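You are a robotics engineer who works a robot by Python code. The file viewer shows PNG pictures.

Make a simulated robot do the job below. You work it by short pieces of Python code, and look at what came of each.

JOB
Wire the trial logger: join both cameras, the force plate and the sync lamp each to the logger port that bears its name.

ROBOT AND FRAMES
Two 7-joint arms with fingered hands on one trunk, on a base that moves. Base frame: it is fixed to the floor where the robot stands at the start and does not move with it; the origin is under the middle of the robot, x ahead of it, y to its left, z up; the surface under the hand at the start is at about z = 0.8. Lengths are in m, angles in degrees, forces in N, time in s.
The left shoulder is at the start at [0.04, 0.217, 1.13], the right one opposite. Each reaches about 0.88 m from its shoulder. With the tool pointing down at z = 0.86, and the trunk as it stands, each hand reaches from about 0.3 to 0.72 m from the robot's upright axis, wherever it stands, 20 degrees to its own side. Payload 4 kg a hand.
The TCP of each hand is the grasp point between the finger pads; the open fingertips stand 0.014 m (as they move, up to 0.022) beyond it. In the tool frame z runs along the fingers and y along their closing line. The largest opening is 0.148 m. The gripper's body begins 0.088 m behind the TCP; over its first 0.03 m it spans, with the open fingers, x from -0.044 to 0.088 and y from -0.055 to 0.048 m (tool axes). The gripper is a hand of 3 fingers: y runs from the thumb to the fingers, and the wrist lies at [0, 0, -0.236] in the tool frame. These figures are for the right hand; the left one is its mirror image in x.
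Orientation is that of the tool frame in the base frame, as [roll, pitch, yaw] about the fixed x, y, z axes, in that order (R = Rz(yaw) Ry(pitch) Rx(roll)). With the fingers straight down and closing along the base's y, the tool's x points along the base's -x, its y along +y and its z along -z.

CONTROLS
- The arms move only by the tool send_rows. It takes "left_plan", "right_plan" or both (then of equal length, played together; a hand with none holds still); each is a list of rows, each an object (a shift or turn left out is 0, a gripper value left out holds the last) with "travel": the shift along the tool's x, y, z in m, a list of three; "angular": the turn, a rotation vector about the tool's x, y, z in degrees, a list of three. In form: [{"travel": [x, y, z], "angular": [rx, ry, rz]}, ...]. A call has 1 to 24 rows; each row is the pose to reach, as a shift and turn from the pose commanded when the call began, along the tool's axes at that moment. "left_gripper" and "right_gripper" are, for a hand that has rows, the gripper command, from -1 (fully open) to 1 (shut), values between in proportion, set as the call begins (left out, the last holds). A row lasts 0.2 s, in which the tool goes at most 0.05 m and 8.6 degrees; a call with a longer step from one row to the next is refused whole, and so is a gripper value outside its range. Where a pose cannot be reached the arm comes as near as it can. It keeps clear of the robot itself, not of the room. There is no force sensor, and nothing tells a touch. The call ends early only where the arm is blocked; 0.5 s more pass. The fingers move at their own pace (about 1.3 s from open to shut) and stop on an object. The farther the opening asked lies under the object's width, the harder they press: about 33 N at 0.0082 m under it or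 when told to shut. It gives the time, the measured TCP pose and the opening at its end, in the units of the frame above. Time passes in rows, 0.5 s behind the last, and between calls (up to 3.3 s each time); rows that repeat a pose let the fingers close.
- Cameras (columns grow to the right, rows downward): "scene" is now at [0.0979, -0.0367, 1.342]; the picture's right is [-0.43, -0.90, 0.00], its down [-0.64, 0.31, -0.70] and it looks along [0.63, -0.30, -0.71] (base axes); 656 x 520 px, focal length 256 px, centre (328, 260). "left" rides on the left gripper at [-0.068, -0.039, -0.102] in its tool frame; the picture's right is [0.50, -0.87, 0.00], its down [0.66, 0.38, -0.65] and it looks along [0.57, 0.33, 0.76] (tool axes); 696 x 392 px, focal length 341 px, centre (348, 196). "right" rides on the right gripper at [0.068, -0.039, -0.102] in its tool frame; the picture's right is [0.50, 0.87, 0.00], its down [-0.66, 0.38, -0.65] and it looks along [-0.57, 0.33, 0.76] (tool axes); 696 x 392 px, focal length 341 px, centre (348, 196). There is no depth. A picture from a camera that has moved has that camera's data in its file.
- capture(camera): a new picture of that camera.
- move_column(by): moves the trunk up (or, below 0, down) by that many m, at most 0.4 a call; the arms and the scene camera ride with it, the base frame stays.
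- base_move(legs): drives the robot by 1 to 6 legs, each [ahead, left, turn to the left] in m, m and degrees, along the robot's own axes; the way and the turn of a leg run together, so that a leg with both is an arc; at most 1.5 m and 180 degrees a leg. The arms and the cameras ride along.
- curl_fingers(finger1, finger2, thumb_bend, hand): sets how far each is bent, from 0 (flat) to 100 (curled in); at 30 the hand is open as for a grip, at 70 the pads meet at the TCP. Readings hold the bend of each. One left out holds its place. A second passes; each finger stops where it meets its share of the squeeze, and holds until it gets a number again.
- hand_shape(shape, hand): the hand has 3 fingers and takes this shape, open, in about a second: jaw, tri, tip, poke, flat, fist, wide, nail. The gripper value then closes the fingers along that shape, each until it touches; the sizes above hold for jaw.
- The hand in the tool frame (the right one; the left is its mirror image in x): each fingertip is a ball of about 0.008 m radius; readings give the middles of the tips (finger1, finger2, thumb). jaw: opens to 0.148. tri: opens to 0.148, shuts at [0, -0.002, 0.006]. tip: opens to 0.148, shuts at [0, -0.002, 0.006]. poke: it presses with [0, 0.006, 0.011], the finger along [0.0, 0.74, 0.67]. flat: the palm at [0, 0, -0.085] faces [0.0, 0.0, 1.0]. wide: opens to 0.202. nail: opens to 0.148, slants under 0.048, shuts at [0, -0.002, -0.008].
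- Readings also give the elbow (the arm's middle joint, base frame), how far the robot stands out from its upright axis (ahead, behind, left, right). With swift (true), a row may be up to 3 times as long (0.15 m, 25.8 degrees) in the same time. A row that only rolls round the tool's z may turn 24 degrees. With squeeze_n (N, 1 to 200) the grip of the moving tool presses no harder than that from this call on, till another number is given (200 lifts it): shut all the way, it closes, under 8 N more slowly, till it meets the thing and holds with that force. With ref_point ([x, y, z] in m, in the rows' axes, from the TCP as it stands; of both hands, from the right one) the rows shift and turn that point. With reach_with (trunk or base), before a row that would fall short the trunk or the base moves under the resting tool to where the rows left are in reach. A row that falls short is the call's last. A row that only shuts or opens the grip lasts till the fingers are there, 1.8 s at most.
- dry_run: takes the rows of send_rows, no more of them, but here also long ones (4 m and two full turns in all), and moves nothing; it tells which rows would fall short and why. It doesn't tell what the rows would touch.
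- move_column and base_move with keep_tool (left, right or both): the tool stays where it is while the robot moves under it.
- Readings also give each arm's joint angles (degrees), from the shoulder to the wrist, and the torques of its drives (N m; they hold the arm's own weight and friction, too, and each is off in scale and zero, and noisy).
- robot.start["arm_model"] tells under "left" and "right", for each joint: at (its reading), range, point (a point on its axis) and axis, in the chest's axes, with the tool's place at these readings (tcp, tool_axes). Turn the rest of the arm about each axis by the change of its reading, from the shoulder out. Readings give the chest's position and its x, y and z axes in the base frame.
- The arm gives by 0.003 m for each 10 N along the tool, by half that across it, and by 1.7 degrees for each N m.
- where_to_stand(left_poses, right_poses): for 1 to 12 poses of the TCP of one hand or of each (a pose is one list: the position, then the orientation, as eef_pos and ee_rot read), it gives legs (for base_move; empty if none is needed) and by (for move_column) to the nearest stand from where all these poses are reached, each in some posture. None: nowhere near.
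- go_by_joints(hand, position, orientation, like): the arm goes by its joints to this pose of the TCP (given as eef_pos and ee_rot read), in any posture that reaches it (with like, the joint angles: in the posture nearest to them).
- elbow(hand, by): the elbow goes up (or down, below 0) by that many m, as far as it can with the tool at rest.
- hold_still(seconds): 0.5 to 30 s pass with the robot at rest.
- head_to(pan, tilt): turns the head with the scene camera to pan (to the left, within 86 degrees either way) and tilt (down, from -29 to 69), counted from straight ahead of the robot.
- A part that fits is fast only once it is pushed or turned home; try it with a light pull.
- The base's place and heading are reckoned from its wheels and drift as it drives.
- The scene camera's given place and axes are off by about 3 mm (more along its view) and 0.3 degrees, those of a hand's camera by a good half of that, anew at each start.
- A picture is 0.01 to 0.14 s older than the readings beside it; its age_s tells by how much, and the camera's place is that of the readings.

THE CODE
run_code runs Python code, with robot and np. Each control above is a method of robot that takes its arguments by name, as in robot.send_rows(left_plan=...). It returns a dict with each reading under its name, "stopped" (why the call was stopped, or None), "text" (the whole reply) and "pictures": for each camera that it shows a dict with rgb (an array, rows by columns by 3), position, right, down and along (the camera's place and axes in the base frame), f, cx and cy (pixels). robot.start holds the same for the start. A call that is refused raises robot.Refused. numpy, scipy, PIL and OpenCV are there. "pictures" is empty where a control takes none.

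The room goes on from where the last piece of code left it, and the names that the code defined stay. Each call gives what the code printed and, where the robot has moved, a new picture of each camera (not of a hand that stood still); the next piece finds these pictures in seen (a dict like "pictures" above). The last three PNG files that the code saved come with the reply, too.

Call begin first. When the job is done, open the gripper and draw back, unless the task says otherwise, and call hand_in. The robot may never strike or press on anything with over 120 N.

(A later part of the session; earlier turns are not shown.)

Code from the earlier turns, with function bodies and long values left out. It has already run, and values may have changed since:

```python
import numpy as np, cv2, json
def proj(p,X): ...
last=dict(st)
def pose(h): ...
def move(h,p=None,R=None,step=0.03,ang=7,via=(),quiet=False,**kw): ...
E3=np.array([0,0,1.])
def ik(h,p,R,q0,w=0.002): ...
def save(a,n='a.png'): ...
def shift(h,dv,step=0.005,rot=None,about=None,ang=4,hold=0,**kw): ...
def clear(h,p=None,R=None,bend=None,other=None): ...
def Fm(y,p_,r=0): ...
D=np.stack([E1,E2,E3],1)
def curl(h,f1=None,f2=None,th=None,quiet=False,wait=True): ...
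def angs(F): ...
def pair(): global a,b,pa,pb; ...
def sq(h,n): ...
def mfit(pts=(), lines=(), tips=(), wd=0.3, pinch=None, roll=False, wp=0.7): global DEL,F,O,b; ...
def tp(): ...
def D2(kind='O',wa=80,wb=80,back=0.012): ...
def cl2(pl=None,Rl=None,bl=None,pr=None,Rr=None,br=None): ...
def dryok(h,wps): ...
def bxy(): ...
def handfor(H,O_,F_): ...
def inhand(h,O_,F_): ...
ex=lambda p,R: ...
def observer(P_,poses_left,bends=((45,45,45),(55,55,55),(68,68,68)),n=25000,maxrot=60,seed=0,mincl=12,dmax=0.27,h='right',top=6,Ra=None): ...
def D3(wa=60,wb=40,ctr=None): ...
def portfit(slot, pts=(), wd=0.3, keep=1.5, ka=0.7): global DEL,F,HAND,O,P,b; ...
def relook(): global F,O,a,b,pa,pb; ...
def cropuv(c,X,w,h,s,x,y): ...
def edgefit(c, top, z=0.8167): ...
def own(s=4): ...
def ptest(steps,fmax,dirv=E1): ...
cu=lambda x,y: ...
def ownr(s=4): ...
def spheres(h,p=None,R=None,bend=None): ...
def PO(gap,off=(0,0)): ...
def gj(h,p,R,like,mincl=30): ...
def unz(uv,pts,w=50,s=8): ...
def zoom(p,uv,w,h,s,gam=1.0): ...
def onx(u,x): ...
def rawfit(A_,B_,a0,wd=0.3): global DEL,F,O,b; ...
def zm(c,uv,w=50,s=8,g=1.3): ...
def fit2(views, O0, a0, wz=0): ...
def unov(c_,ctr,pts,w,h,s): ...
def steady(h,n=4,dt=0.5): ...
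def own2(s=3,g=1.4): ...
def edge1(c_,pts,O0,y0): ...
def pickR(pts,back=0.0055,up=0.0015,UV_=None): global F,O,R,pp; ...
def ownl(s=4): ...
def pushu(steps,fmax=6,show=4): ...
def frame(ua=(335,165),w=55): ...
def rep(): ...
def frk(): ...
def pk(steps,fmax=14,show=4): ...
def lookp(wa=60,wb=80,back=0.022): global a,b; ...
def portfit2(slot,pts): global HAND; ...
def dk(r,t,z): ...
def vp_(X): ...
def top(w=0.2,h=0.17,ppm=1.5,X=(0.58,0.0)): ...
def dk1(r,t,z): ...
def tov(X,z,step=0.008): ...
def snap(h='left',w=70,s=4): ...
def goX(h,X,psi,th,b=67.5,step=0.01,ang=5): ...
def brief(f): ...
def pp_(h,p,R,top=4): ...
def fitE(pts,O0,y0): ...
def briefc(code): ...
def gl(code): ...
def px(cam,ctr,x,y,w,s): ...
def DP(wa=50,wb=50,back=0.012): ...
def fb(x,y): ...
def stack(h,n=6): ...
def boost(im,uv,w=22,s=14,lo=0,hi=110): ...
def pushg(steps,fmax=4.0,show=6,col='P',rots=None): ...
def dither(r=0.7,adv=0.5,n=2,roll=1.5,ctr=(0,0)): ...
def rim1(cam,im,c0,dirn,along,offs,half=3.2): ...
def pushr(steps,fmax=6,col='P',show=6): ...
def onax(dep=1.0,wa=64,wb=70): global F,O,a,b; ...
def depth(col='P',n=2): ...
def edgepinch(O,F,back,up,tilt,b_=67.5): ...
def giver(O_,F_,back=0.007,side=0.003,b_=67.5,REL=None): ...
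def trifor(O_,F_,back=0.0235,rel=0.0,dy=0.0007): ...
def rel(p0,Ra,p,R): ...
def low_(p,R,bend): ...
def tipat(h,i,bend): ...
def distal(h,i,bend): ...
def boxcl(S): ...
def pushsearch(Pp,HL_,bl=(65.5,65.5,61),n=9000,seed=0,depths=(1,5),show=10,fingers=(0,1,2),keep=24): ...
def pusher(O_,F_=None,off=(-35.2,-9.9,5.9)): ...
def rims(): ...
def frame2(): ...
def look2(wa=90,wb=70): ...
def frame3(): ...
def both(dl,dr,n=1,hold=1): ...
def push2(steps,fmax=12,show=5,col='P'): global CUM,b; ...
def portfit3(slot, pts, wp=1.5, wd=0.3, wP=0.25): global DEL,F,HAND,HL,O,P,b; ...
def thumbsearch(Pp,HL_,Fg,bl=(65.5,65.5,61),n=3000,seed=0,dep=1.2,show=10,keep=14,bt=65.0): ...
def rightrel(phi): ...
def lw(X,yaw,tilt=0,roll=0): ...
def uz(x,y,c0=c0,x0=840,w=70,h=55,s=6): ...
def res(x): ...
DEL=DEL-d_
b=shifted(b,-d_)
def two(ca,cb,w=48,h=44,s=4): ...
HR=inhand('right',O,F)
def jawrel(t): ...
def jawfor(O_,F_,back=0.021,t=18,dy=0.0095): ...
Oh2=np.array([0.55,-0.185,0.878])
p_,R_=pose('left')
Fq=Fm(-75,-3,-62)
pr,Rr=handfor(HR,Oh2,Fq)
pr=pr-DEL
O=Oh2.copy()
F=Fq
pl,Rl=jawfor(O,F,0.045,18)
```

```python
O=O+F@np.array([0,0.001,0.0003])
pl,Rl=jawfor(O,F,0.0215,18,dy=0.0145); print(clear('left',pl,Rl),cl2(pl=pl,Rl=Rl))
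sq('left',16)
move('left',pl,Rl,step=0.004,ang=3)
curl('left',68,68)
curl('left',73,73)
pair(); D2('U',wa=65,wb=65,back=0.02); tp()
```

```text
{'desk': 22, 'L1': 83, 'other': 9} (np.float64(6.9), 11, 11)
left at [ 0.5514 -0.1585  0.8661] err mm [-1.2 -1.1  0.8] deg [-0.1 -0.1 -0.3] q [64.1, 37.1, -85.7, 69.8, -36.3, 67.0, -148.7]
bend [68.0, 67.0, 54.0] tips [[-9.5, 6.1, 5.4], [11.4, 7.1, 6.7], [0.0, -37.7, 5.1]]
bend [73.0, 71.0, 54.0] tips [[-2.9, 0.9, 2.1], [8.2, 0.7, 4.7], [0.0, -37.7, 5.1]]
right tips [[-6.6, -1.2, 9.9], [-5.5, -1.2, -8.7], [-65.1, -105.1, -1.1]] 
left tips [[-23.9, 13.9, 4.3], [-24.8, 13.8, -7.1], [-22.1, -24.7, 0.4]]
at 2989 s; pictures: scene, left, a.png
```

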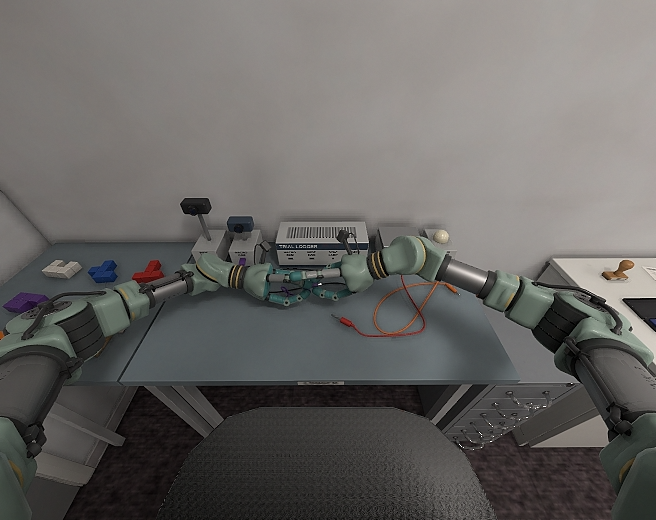

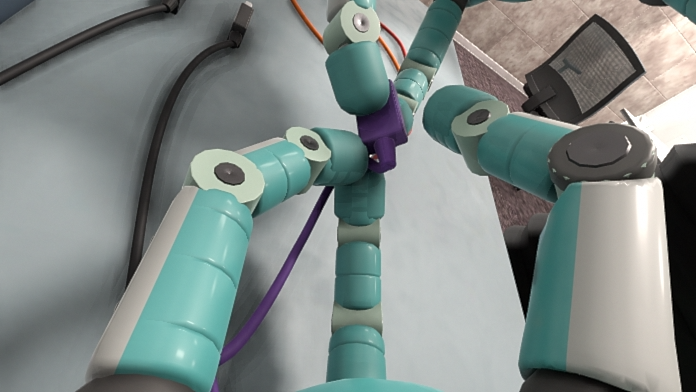

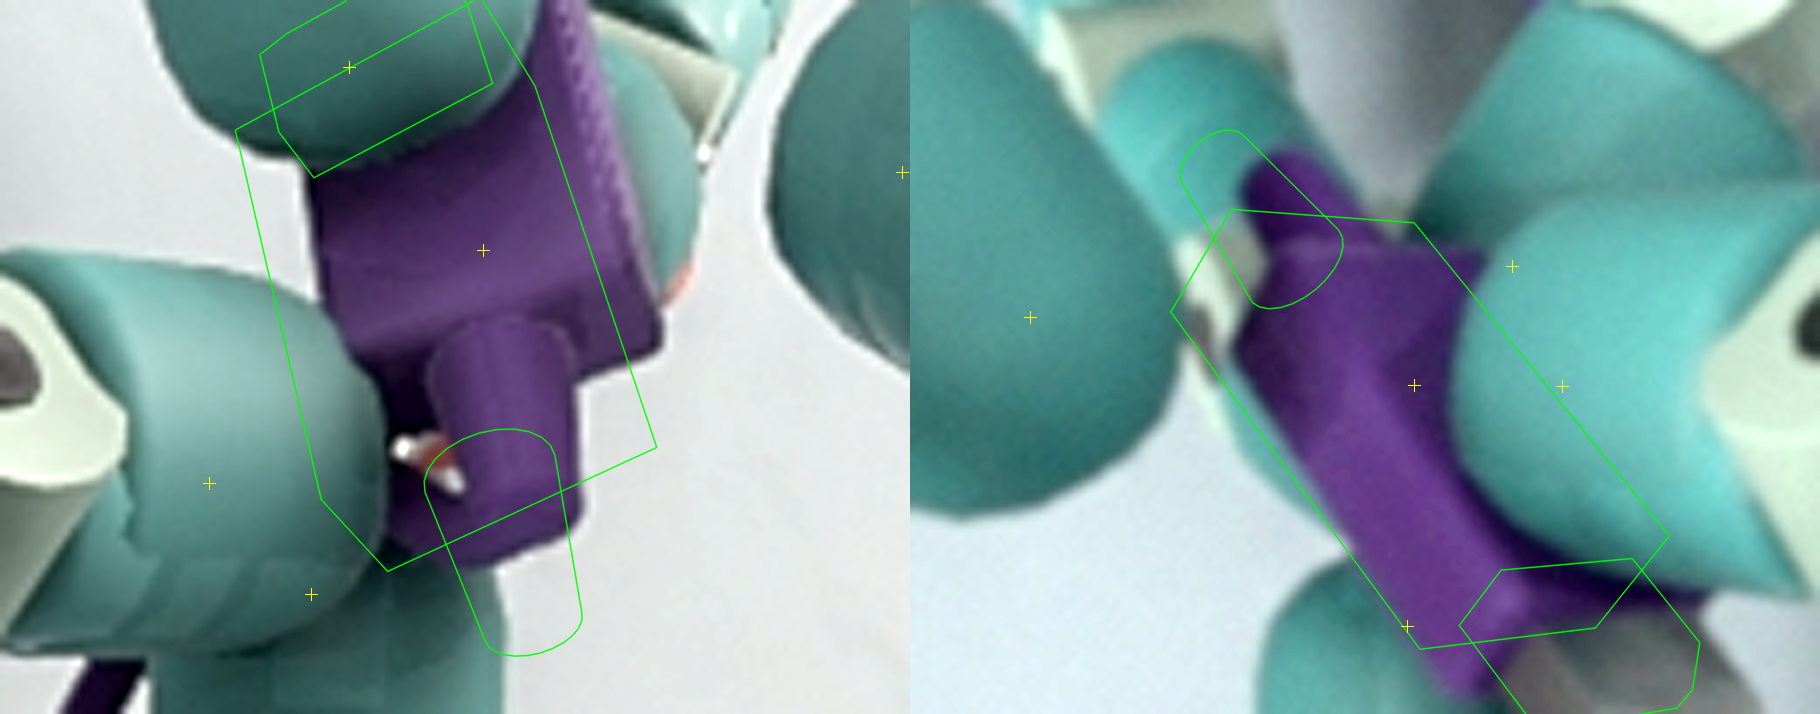

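```python
mfit([(335,350,(-28,7.7,3.7),0.6),(645,265,(-28,-7.7,3.7)),(665,345,(-28,-7.7,-3.7)),(520,505,(-38,0,0),0.7),
      (1237,350,(-28,-7.7,-3.7)),(1300,250,(-28,-7.7,3.7)),(1487,250,(-28,7.7,3.7)),(1460,700,(0,-7.7,-3.7)),(1515,600,(0,-7.7,3.7)),(1710,595,(0,7.7,3.7)),(1280,175,(-38,0,0),0.5)],roll=True,wd=0.6)
print(last['right_fingertips'],last['left_fingertips']); print(np.round(F.T@pose('left')[1],2))
D2('U',wa=65,wb=65,back=0.016)
```

```text
d [-1.9  0.3  2.7] dO [-0.8 -5.5  6.1] ypr [-80.9   1.9 -55.6] res [ 0.8  0.1 -1.8 -0.4  0.3  0.6  1.  -0.1  0.  -1.1 -2.  -0.3  0.3  0.7 -0.9 -0.2  0.1  1.1  1.6 -0.7  1.   1. ]
right tips [[-12.6, 1.4, 7.5], [-11.2, -0.5, -11.0], [-59.2, -108.9, 7.7]] 
left tips [[-30.9, 17.1, 0.1], [-31.7, 15.6, -11.1], [-24.9, -21.3, 0.6]]
[[0.0099, 0.0045, 0.0067], [-0.0087, 0.0051, 0.0058], [-0.0002, -0.1132, -0.013]] [[-0.0029, 0.0009, 0.0021], [0.0082, 0.0007, 0.0047], [0.0, -0.0377, 0.0051]]
[[-0.29 -0.1   0.95]
 [-0.13  0.99  0.07]
 [-0.95 -0.11 -0.3 ]]
at 2989 s; pictures: a.png
```

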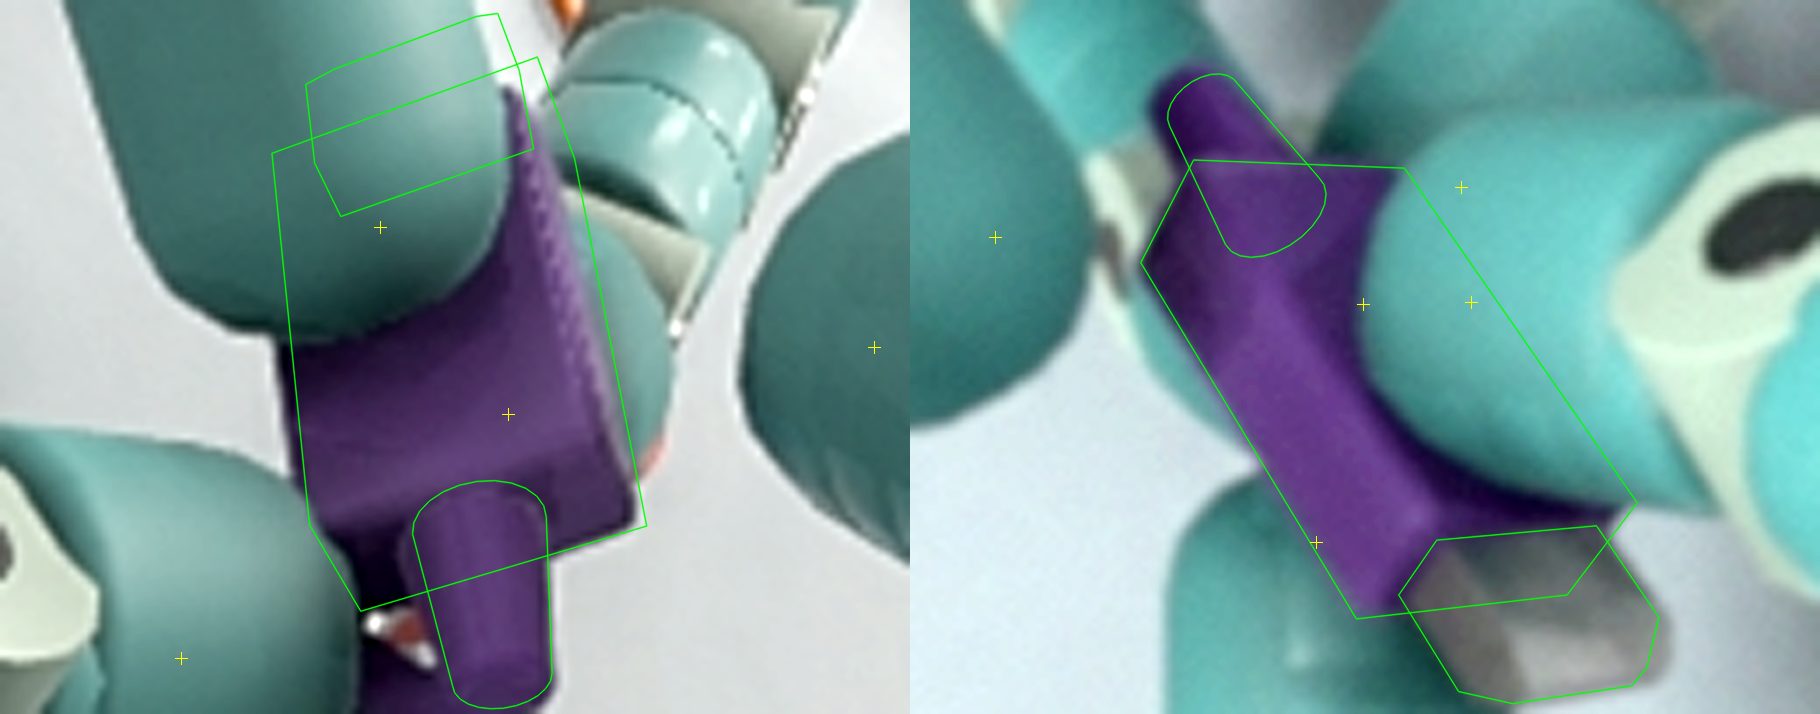

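```python
curl('left',69.3,69.3)
pl,Rl=jawfor(O,F,0.0228,18,dy=0.0115); print(clear('left',pl,Rl),cl2(pl=pl,Rl=Rl),(pl-pose('left')[0])@F*1e3)
move('left',pl,Rl,step=0.002,ang=2)
curl('left',th=59)
pair(); D2('U',wa=65,wb=65,back=0.016); tp()
```

```text
bend [69.0, 69.0, 54.0] tips [[-8.5, 5.0, 6.3], [8.8, 4.7, 6.6], [0.0, -37.7, 5.1]]
{'desk': 27, 'MC': 70, 'other': 0} (np.float64(-1.0), 11, 11) [ 5.6773 -3.4498  4.9088]
left at [ 0.5549 -0.1621  0.8703] err mm [ 1.5  0.8 -2.1] deg [ 0.1  0.  -0. ] q [64.2, 34.6, -85.6, 64.7, -35.9, 73.8, -160.7]
bend [69.0, 68.0, 59.0] tips [[-8.8, 4.8, 6.2], [10.0, 6.0, 5.8], [-0.1, -27.6, 6.3]]
right tips [[-13.7, 1.6, 9.2], [-10.8, 0.5, -12.5], [-59.3, -109.0, 7.8]] 
left tips [[-19.9, 17.6, 8.2], [-26.1, 18.7, -9.6], [-22.5, -14.8, -0.1]]
at 2996 s; pictures: scene, left, a.png
```

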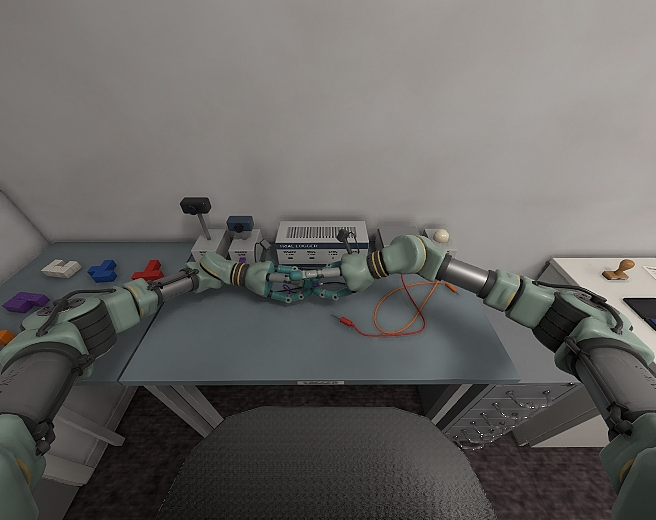

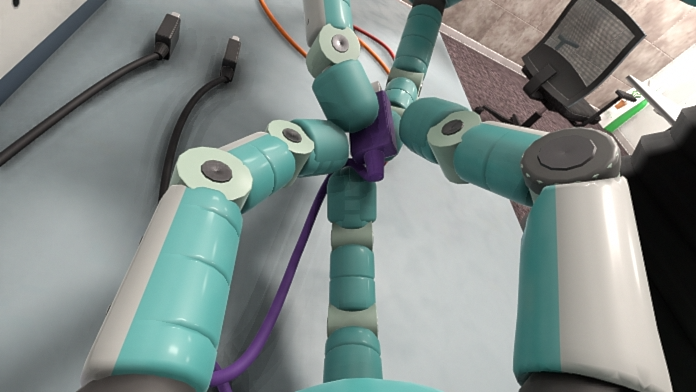

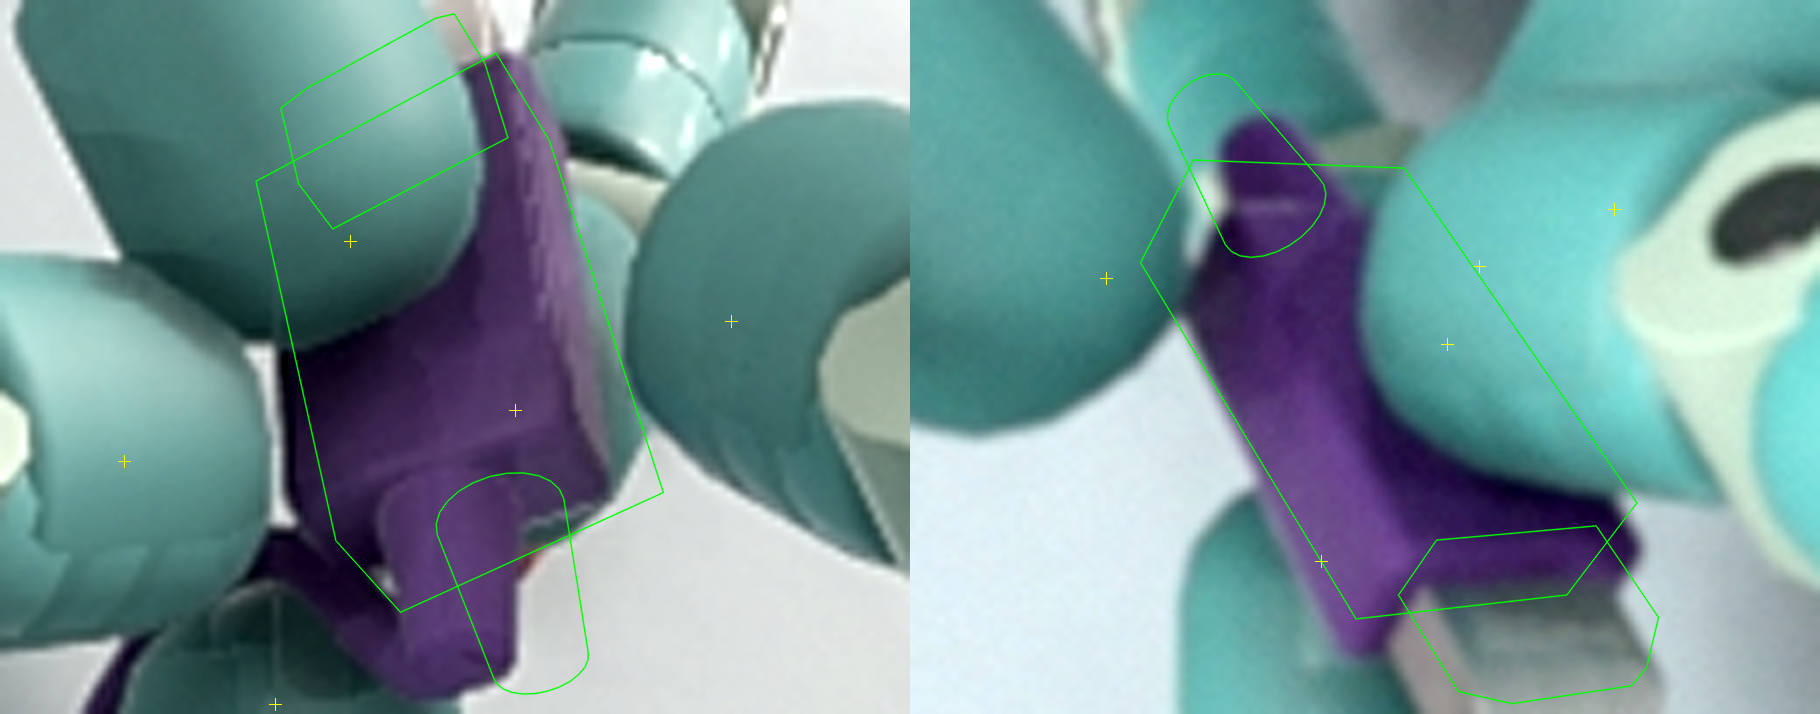

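```python
curl('left',60,60,54)
p_,R_=pose('left'); shift('left',-F[:,0]*0.04,step=0.005)
pair(); D2('U',wa=65,wb=65,back=0.012); tp()
```

```text
bend [60.0, 61.0, 54.0] tips [[-23.0, 13.0, 5.8], [22.1, 13.5, 4.7], [0.8, -37.8, 5.8]]
right tips [[-14.2, 1.1, 10.4], [-12.0, 0.5, -10.6], [-59.7, -109.6, 8.9]] 
left tips [[-53.5, 25.8, 22.9], [-68.1, 25.0, -20.2], [-60.9, -25.1, 0.4]]
at 3003 s; pictures: scene, left, a.png
```

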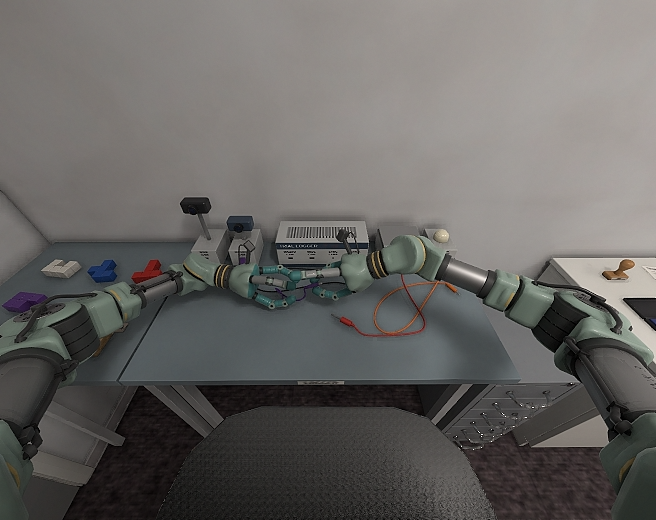

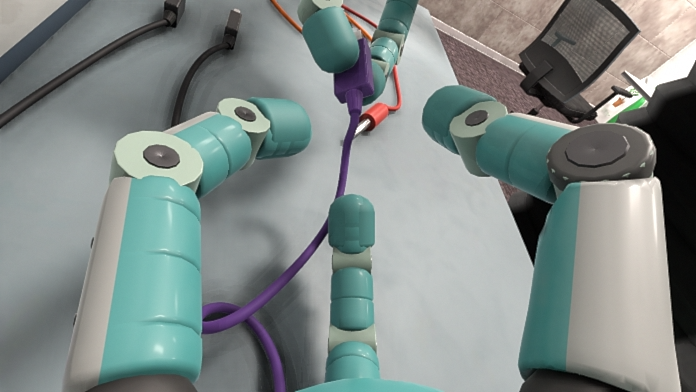

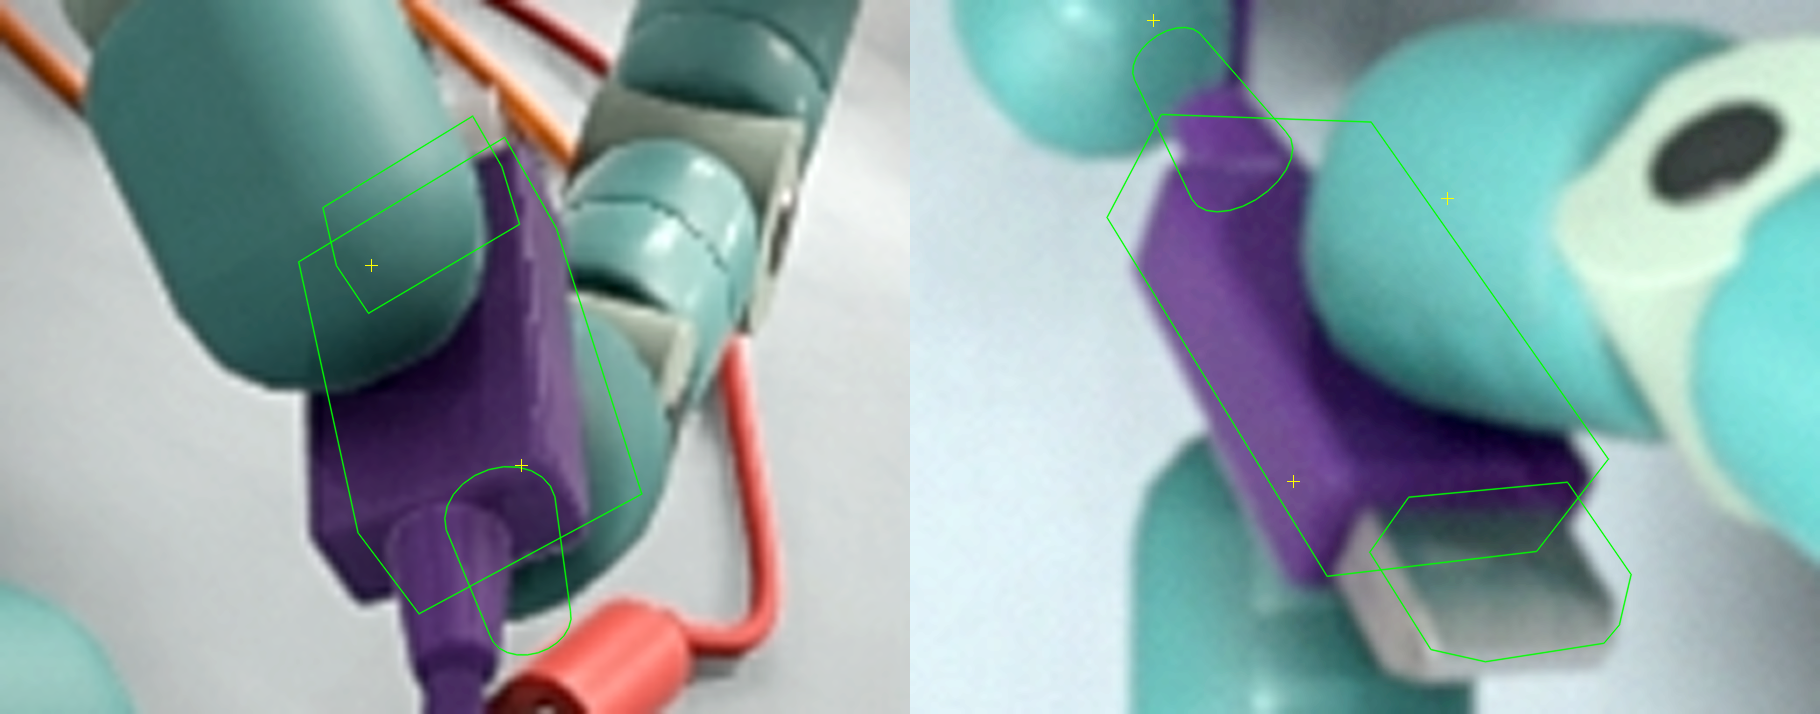

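```python
mfit([(310,540,(-28,7.7,3.7)),(362,603,(-28,7.7,-3.7)),(540,465,(-28,-7.7,3.7),0.6),(590,535,(-28,-7.7,-3.7)),(505,145,(0,-7.7,3.7)),(455,665,(-38,0,0),0.7),
      (1133,265,(-28,-7.7,-3.7)),(1180,160,(-28,-7.7,3.7)),(1295,588,(0,-7.7,-3.7)),(1355,470,(0,-7.7,3.7)),(1595,465,(0,7.7,3.7)),(1210,100,(-38,0,0),0.5),(1435,635,(9.5,-6,2.25),0.5),(1620,625,(9.5,6,2.25),0.5)],roll=True,wd=0.5)
HR=inhand('right',O,F); print(np.round(F.T@pose('right')[1],2))
for Fq in (Fm(-75,0,-85),Fm(-72,-5,-85),Fm(-72,-8,-88)):
    pr,Rr=handfor(HR,Oh2,Fq); pr=pr-DEL; T=spheres('right',pr+DEL,Rr)
    pl,Rl=jawfor(Oh2,Fq,0.023,18)
    print(np.round(angs(Fq)),clear('left',pl,Rl,(69.5,69.5,61),other=T),np.round(Rl[:,2]@D,2),np.round(Rr[:,2]@D,2),dryok('left',[(pl,Rl)]),dryok('right',[(pr,Rr)]))
```

```text
d [ 1.5 -1.5 -0.7] dO [ 0.4 -2.   0.7] ypr [-82.   12.7 -50. ] res [ 0.6 -0.1 -0.2  0.7  0.2 -0.  -1.3  0.5  0.7 -1.1  0.3  0.1  0.5 -1.2 -1.3 -0.4  1.4 -1.2 -0.7  1.3 -0.5  1.4  0.   1.2  0.5 -0.5  1.  -0.5]
right tips [[-13.9, 1.5, 11.7], [-13.5, -0.8, -9.2], [-40.5, -114.5, 24.6]] 
left tips [[-56.9, 19.4, 25.8], [-74.9, 11.9, -15.4], [-57.7, -34.0, 8.6]]
[[ 0.05  0.38 -0.92]
 [ 0.2   0.9   0.39]
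 [ 0.98 -0.2  -0.03]]
[-75.  -0. -85.] {'desk': 18, 'L1': 53, 'other': -4} [-0.05 -1.   -0.03] [-0.23  0.89 -0.39] True True
[-72.  -5. -85.] {'desk': 36, 'L1': 61, 'other': -4} [-0.   -0.99 -0.11] [-0.29  0.91 -0.3 ] True True
[-72.  -8. -88.] {'desk': 41, 'L1': 58, 'other': -4} [-0.   -0.99 -0.14] [-0.31  0.92 -0.25] True True
at 3003 s; pictures: scene
```

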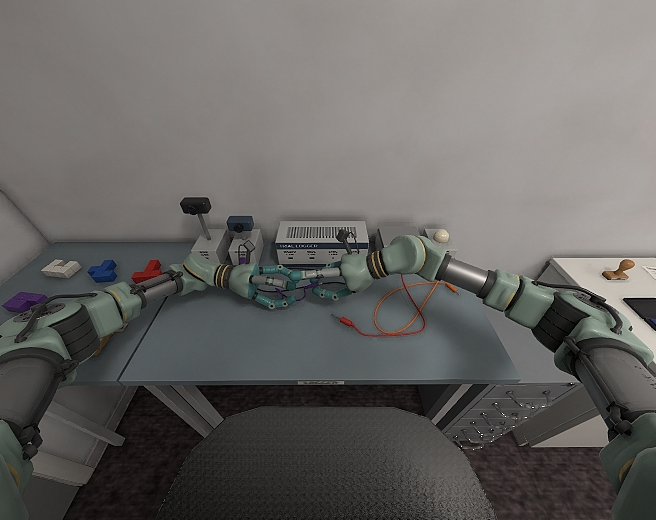

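```python
Fq=Fm(-72,-5,-86)
pr,Rr=handfor(HR,Oh2,Fq); pr=pr-DEL
pl,Rl=jawfor(Oh2,Fq,0.07,18,dy=0.012)
shift('left',-F[:,0]*0.015+E3*0.004,step=0.006)
move('right',pr,Rr,step=0.006,ang=3)
move('left',pl,Rl,step=0.006,ang=4)
O=Oh2.copy();F=Fq
pair(); D2('U',wa=65,wb=55,back=0.016); tp()
```

```text
right at [ 0.5495 -0.1789  0.8849] err mm [-0.  -0.3  0.2] deg [ 0.1 -0.1  0. ] q [65.5, 19.4, -72.7, 56.3, -65.7, 86.2, -108.1]
left at [ 0.5346 -0.1104  0.8725] err mm [-1.  -0.5 -0.3] deg [-0.1  0.1  0.1] q [62.4, 45.1, -88.5, 75.6, -25.8, 66.7, -133.2]
right tips [[-13.6, 1.0, 11.5], [-13.2, -1.3, -9.4], [-40.0, -115.1, 24.0]] 
left tips [[-62.6, 25.0, 20.8], [-77.1, 24.3, -22.4], [-69.9, -25.8, -1.8]]
at 3011 s; pictures: scene, right, left, a.png
```

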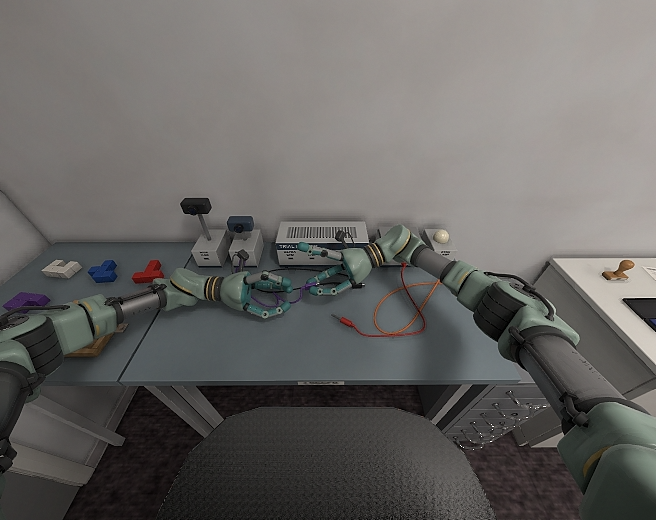

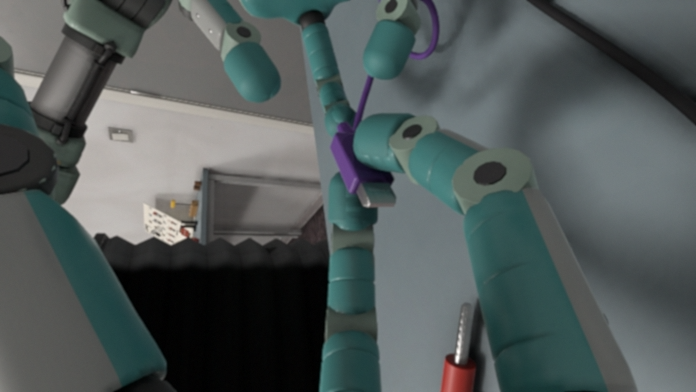

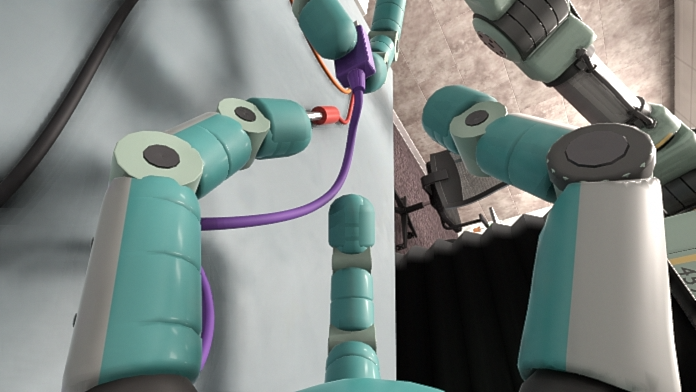

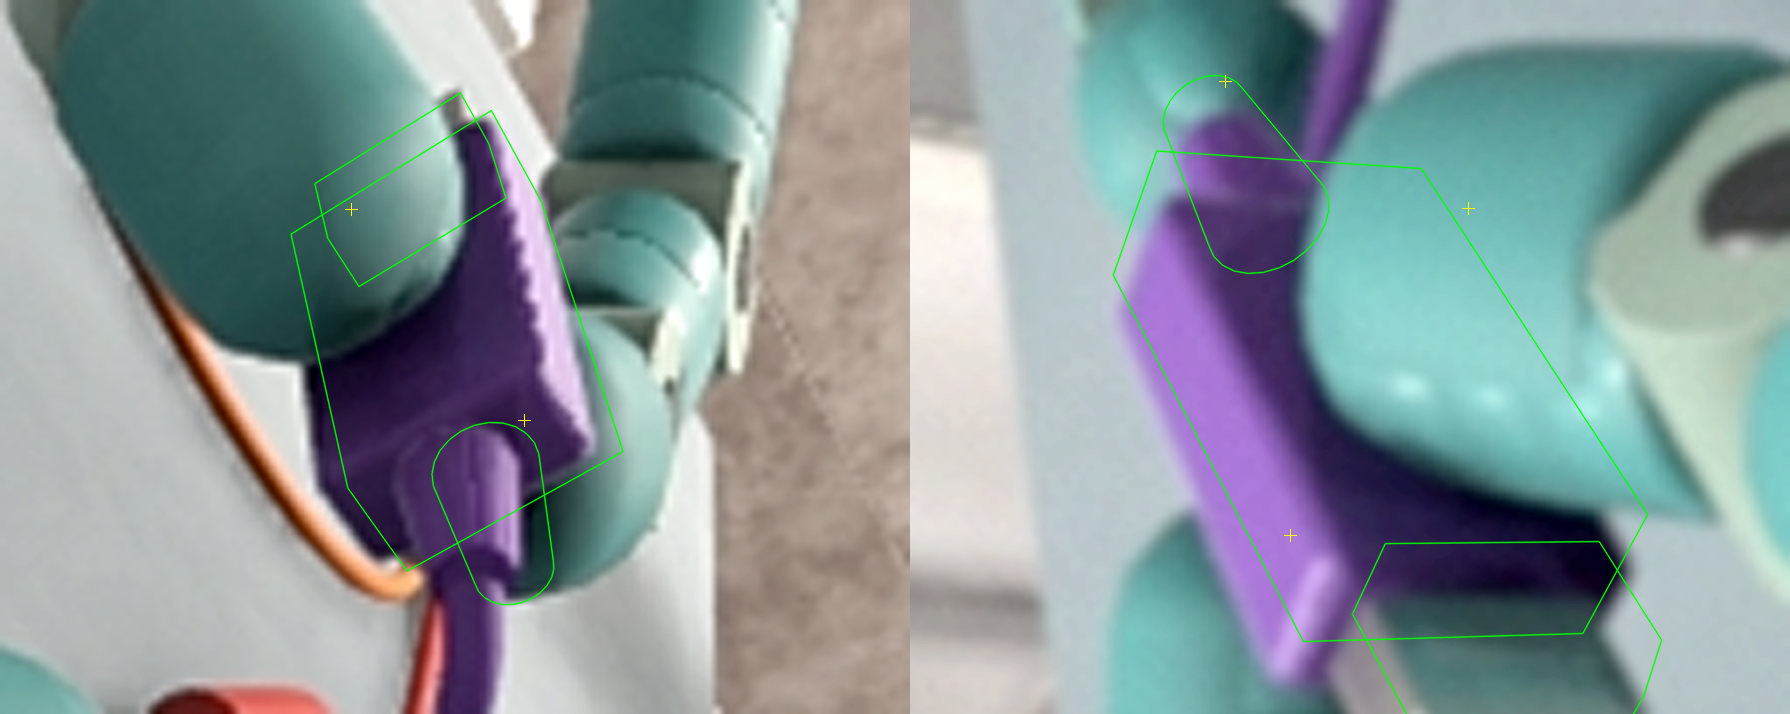

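```python
mfit([(318,475,(-28,7.7,3.7)),(378,560,(-28,7.7,-3.7)),(540,380,(-28,-7.7,3.7)),(597,448,(-28,-7.7,-3.7)),(490,120,(0,-7.7,3.7)),(475,560,(-38,0,0),0.7),
      (1117,310,(-28,-7.7,-3.7)),(1165,200,(-28,-7.7,3.7)),(1275,690,(0,-7.7,-3.7)),(1338,560,(0,-7.7,3.7)),(1632,560,(0,7.7,3.7),0.6),(1235,150,(-38,0,0),0.5)],roll=True,wd=0.5)
curl('left',62,60,56)
pl,Rl=jawfor(O,F,0.0235,18,dy=0.0115); print(clear('left',pl,Rl),cl2(pl=pl,Rl=Rl))
ca=(365,130);cb=proj(b,O-F[:,0]*0.02); ims=[]
for bk in (0.05,0.036,0.0235):
    pl,Rl=jawfor(O,F,bk,18,dy=0.0115); move('left',pl,Rl,step=0.004,ang=3,quiet=True); ims.append(two(ca,cb,w=75,h=70,s=3))
save(np.hstack(ims),'b.png')
pair(); D2('U',wa=65,wb=55,back=0.018); tp()
```

```text
d [ 0.7 -0.1 -1.8] dO [-0.3 -2.4 -0.5] ypr [-72.7  -1.7 -84.6] res [ 1.3  0.5  0.2 -0.5  0.2 -1.2 -1.3  1.1 -0.2 -0.8  0.   1.1  1.  -0.2 -0.4 -0.6  1.1 -0.9 -0.7  1.1 -0.7  0.9 -0.8  0. ]
right tips [[-15.8, 2.0, 12.7], [-15.1, -0.8, -8.1], [-35.4, -115.1, 28.1]] 
left tips [[-66.5, 21.4, 20.5], [-80.5, 18.7, -22.7], [-70.6, -30.3, -0.8]]
bend [62.0, 60.0, 56.0] tips [[-20.4, 11.3, 5.6], [22.5, 12.3, 5.3], [0.6, -33.3, 6.0]]
{'desk': 24, 'L1': 58, 'other': 0} (np.float64(-1.2), 11, 10)
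right tips [[-15.6, 2.0, 12.7], [-15.1, 0.6, -8.8], [-35.1, -115.1, 28.0]] 
left tips [[-17.6, 23.9, 20.7], [-32.2, 26.0, -19.1], [-23.9, -20.6, 0.5]]
at 3022 s; pictures: scene, left, b.png, a.png
```

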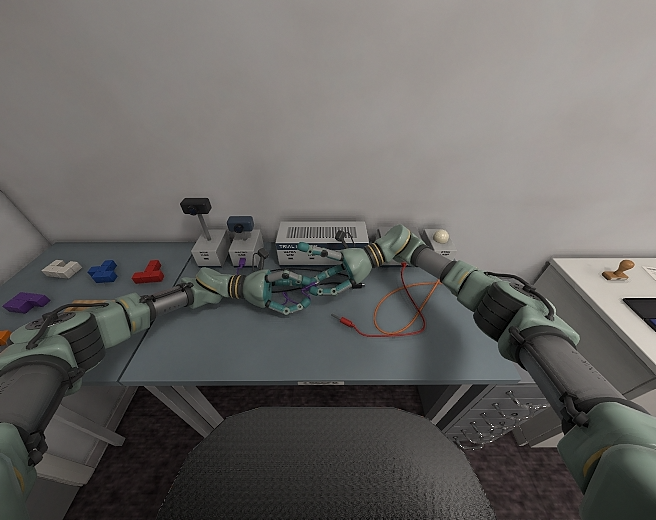

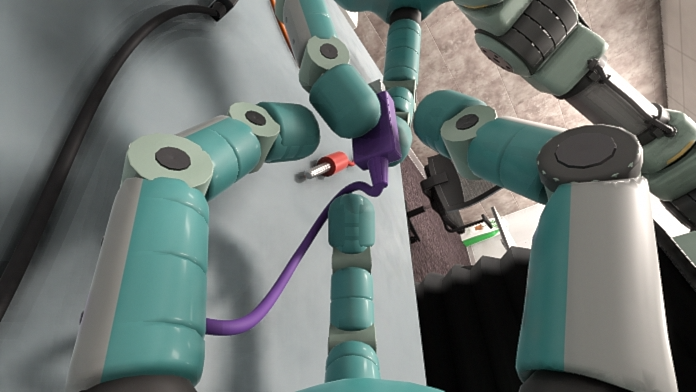

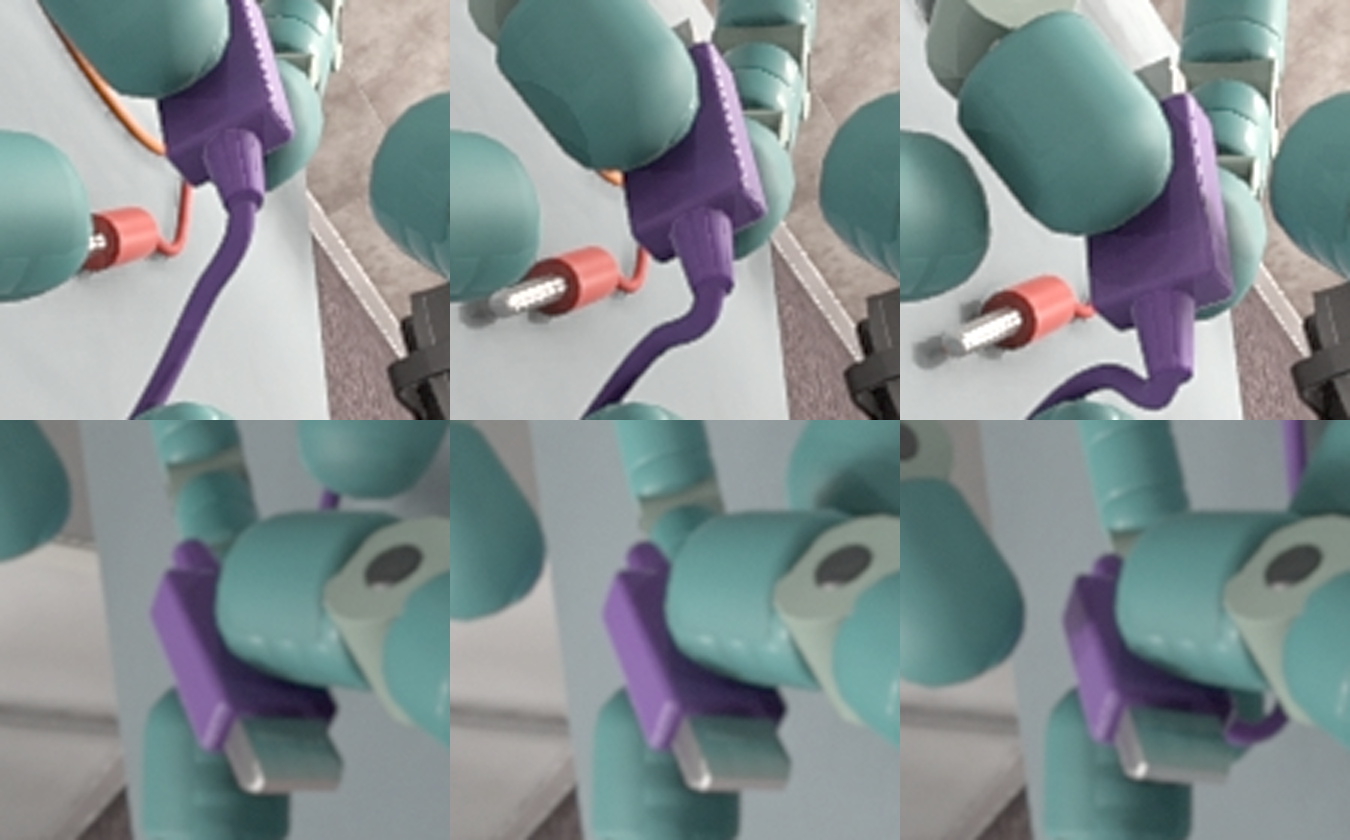

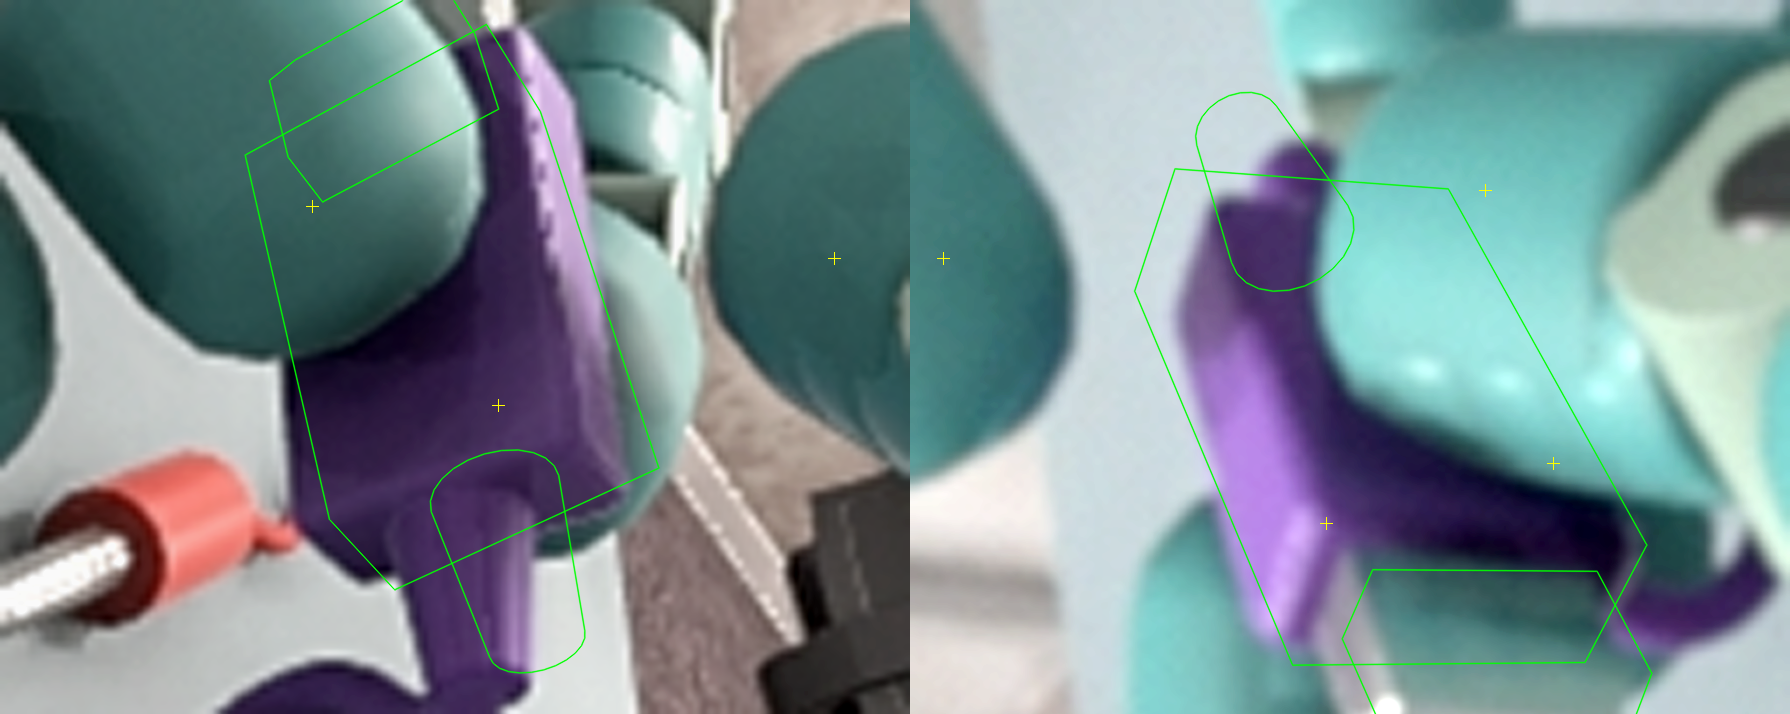

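```python
curl('left',58,40)
pair(); D2('U',wa=65,wb=55,back=0.018); tp()
```

```text
bend [57.0, 40.0, 56.0] tips [[-27.8, 15.2, 5.5], [54.6, 30.4, 6.2], [0.6, -33.3, 6.0]]
right tips [[-15.8, 2.0, 12.7], [-14.5, 0.5, -6.5], [-35.1, -115.1, 28.1]] 
left tips [[-15.2, 27.7, 27.8], [-40.2, 43.3, -50.7], [-23.8, -20.6, 0.5]]
at 3026 s; pictures: scene, left, a.png
```

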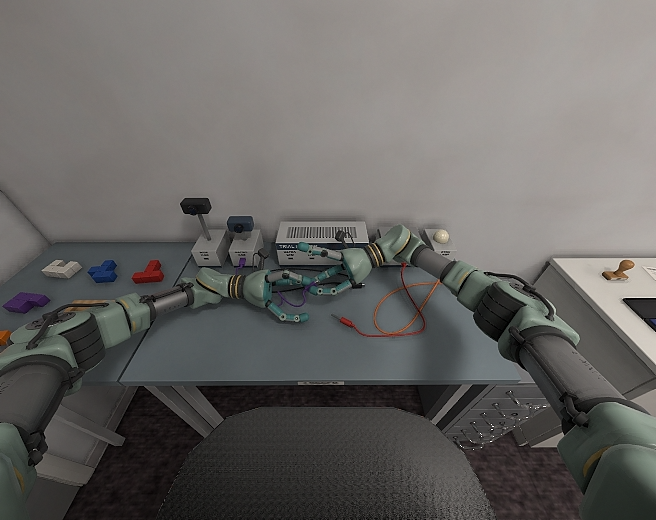

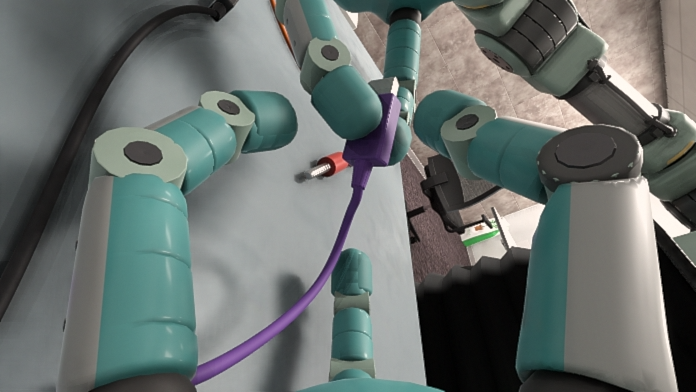

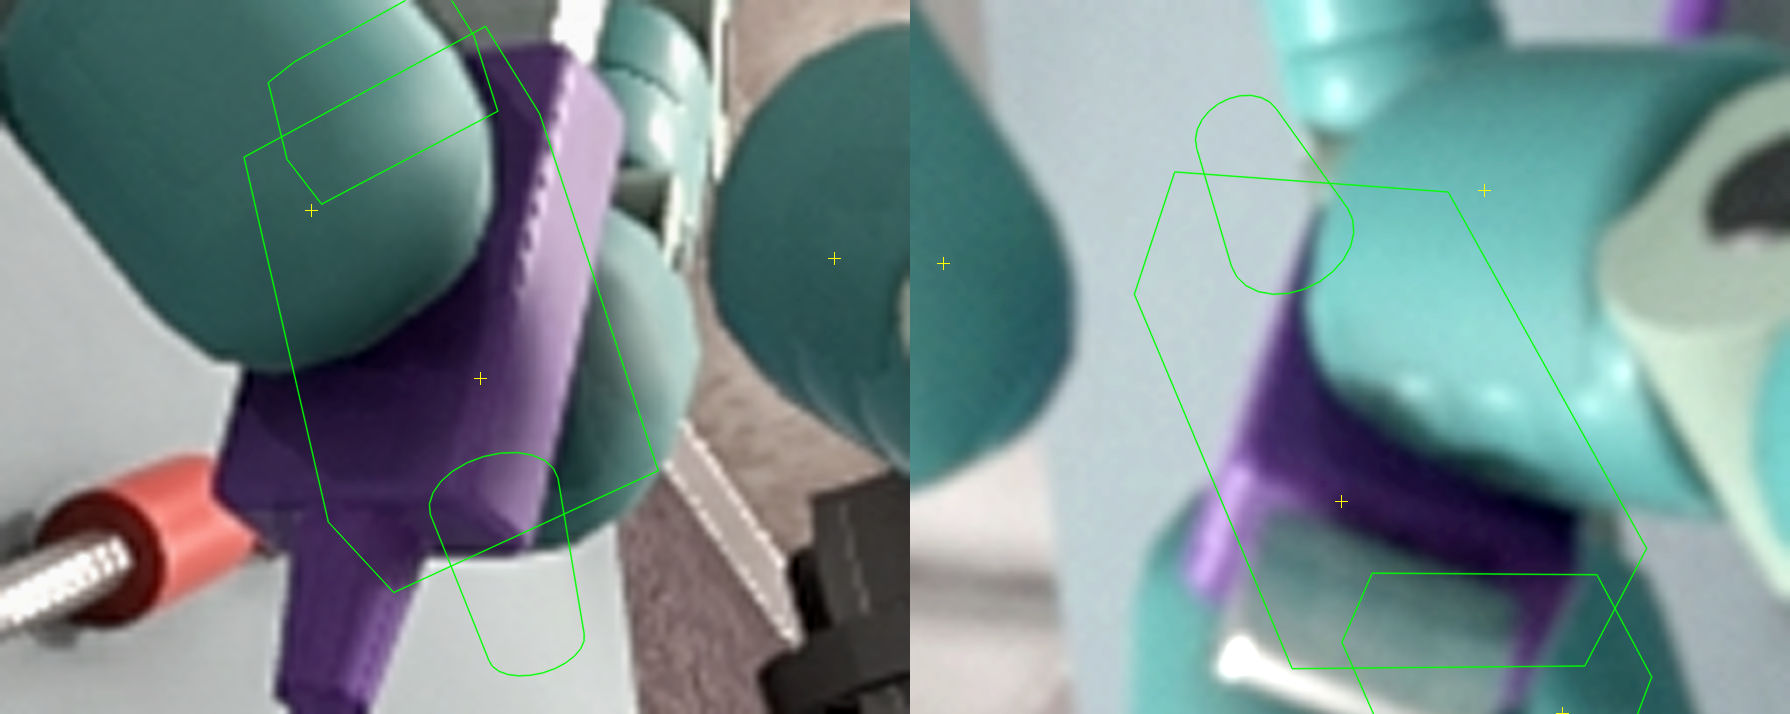

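```python
F=Fm(-73,20,-85)
mfit([(213,492,(-28,7.7,3.7)),(475,490,(-28,-7.7,3.7)),(528,550,(-28,-7.7,-3.7)),(560,45,(0,-7.7,3.7)),(622,122,(0,-7.7,-3.7)),(322,700,(-38,0,0),0.7),
      (1185,592,(0,-7.7,-3.7)),(1238,462,(0,-7.7,3.7)),(1578,570,(0,7.7,3.7),0.5),(1238,655,(9.5,-5.6,2.0),0.5)],roll=True,wd=0.5)
HR=inhand('right',O,F); print(np.round(F.T@pose('right')[1],2))
D2('U',wa=75,wb=65,back=0.014)
for Fq in (Fm(-72,0,-88),Fm(-72,4,-88),Fm(-72,8,-88)):
    pr,Rr=handfor(HR,Oh2+E3*0.006,Fq); pr=pr-DEL; T=spheres('right',pr+DEL,Rr)
    pl,Rl=jawfor(Oh2+E3*0.006,Fq,0.023,18)
    print(np.round(angs(Fq)),clear('left',pl,Rl,(69.5,69.5,61),other=T),clear('right',pr,Rr),np.round(Rl[:,2]@D,2),np.round(Rr[:,2]@D,2),dryok('right',[(pr,Rr)]))
```

```text
d [-0.9  1.2 -0.4] dO [0.2 1.4 5.4] ypr [-74.5  24.1 -83.7] res [ 0.4  0.8 -0.8 -0.5 -0.5  0.6  1.2 -0.6 -0.9  0.1  0.8 -0.7  0.9 -0.5 -0.3  0.8 -1.3  0.   0.2 -0.8]
right tips [[-17.2, 0.2, 11.3], [-15.7, -0.8, -7.9], [16.6, -113.4, 27.6]] 
left tips [[-26.3, 24.1, 26.8], [-56.7, 26.2, -51.2], [-13.3, -23.5, -0.1]]
[[-0.05 -0.11 -0.99]
 [ 0.23  0.97 -0.12]
 [ 0.97 -0.23 -0.03]]
[-72.  -0. -88.] {'desk': 20, 'L1': 59, 'other': -6} {'desk': 5, 'L1': 0, 'other': -2} [ 0.   -1.   -0.01] [-0.34  0.93  0.12] True
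[-72.   4. -88.] {'desk': 2, 'L1': 59, 'other': -6} {'desk': 21, 'L1': 6, 'other': -1} [-0.   -1.    0.06] [-0.34  0.94  0.05] True
[-72.   8. -88.] {'desk': -16, 'L1': 59, 'other': -6} {'desk': 37, 'L1': 10, 'other': 0} [-0.   -0.99  0.12] [-0.34  0.94 -0.02] True
at 3026 s; pictures: scene, a.png
```

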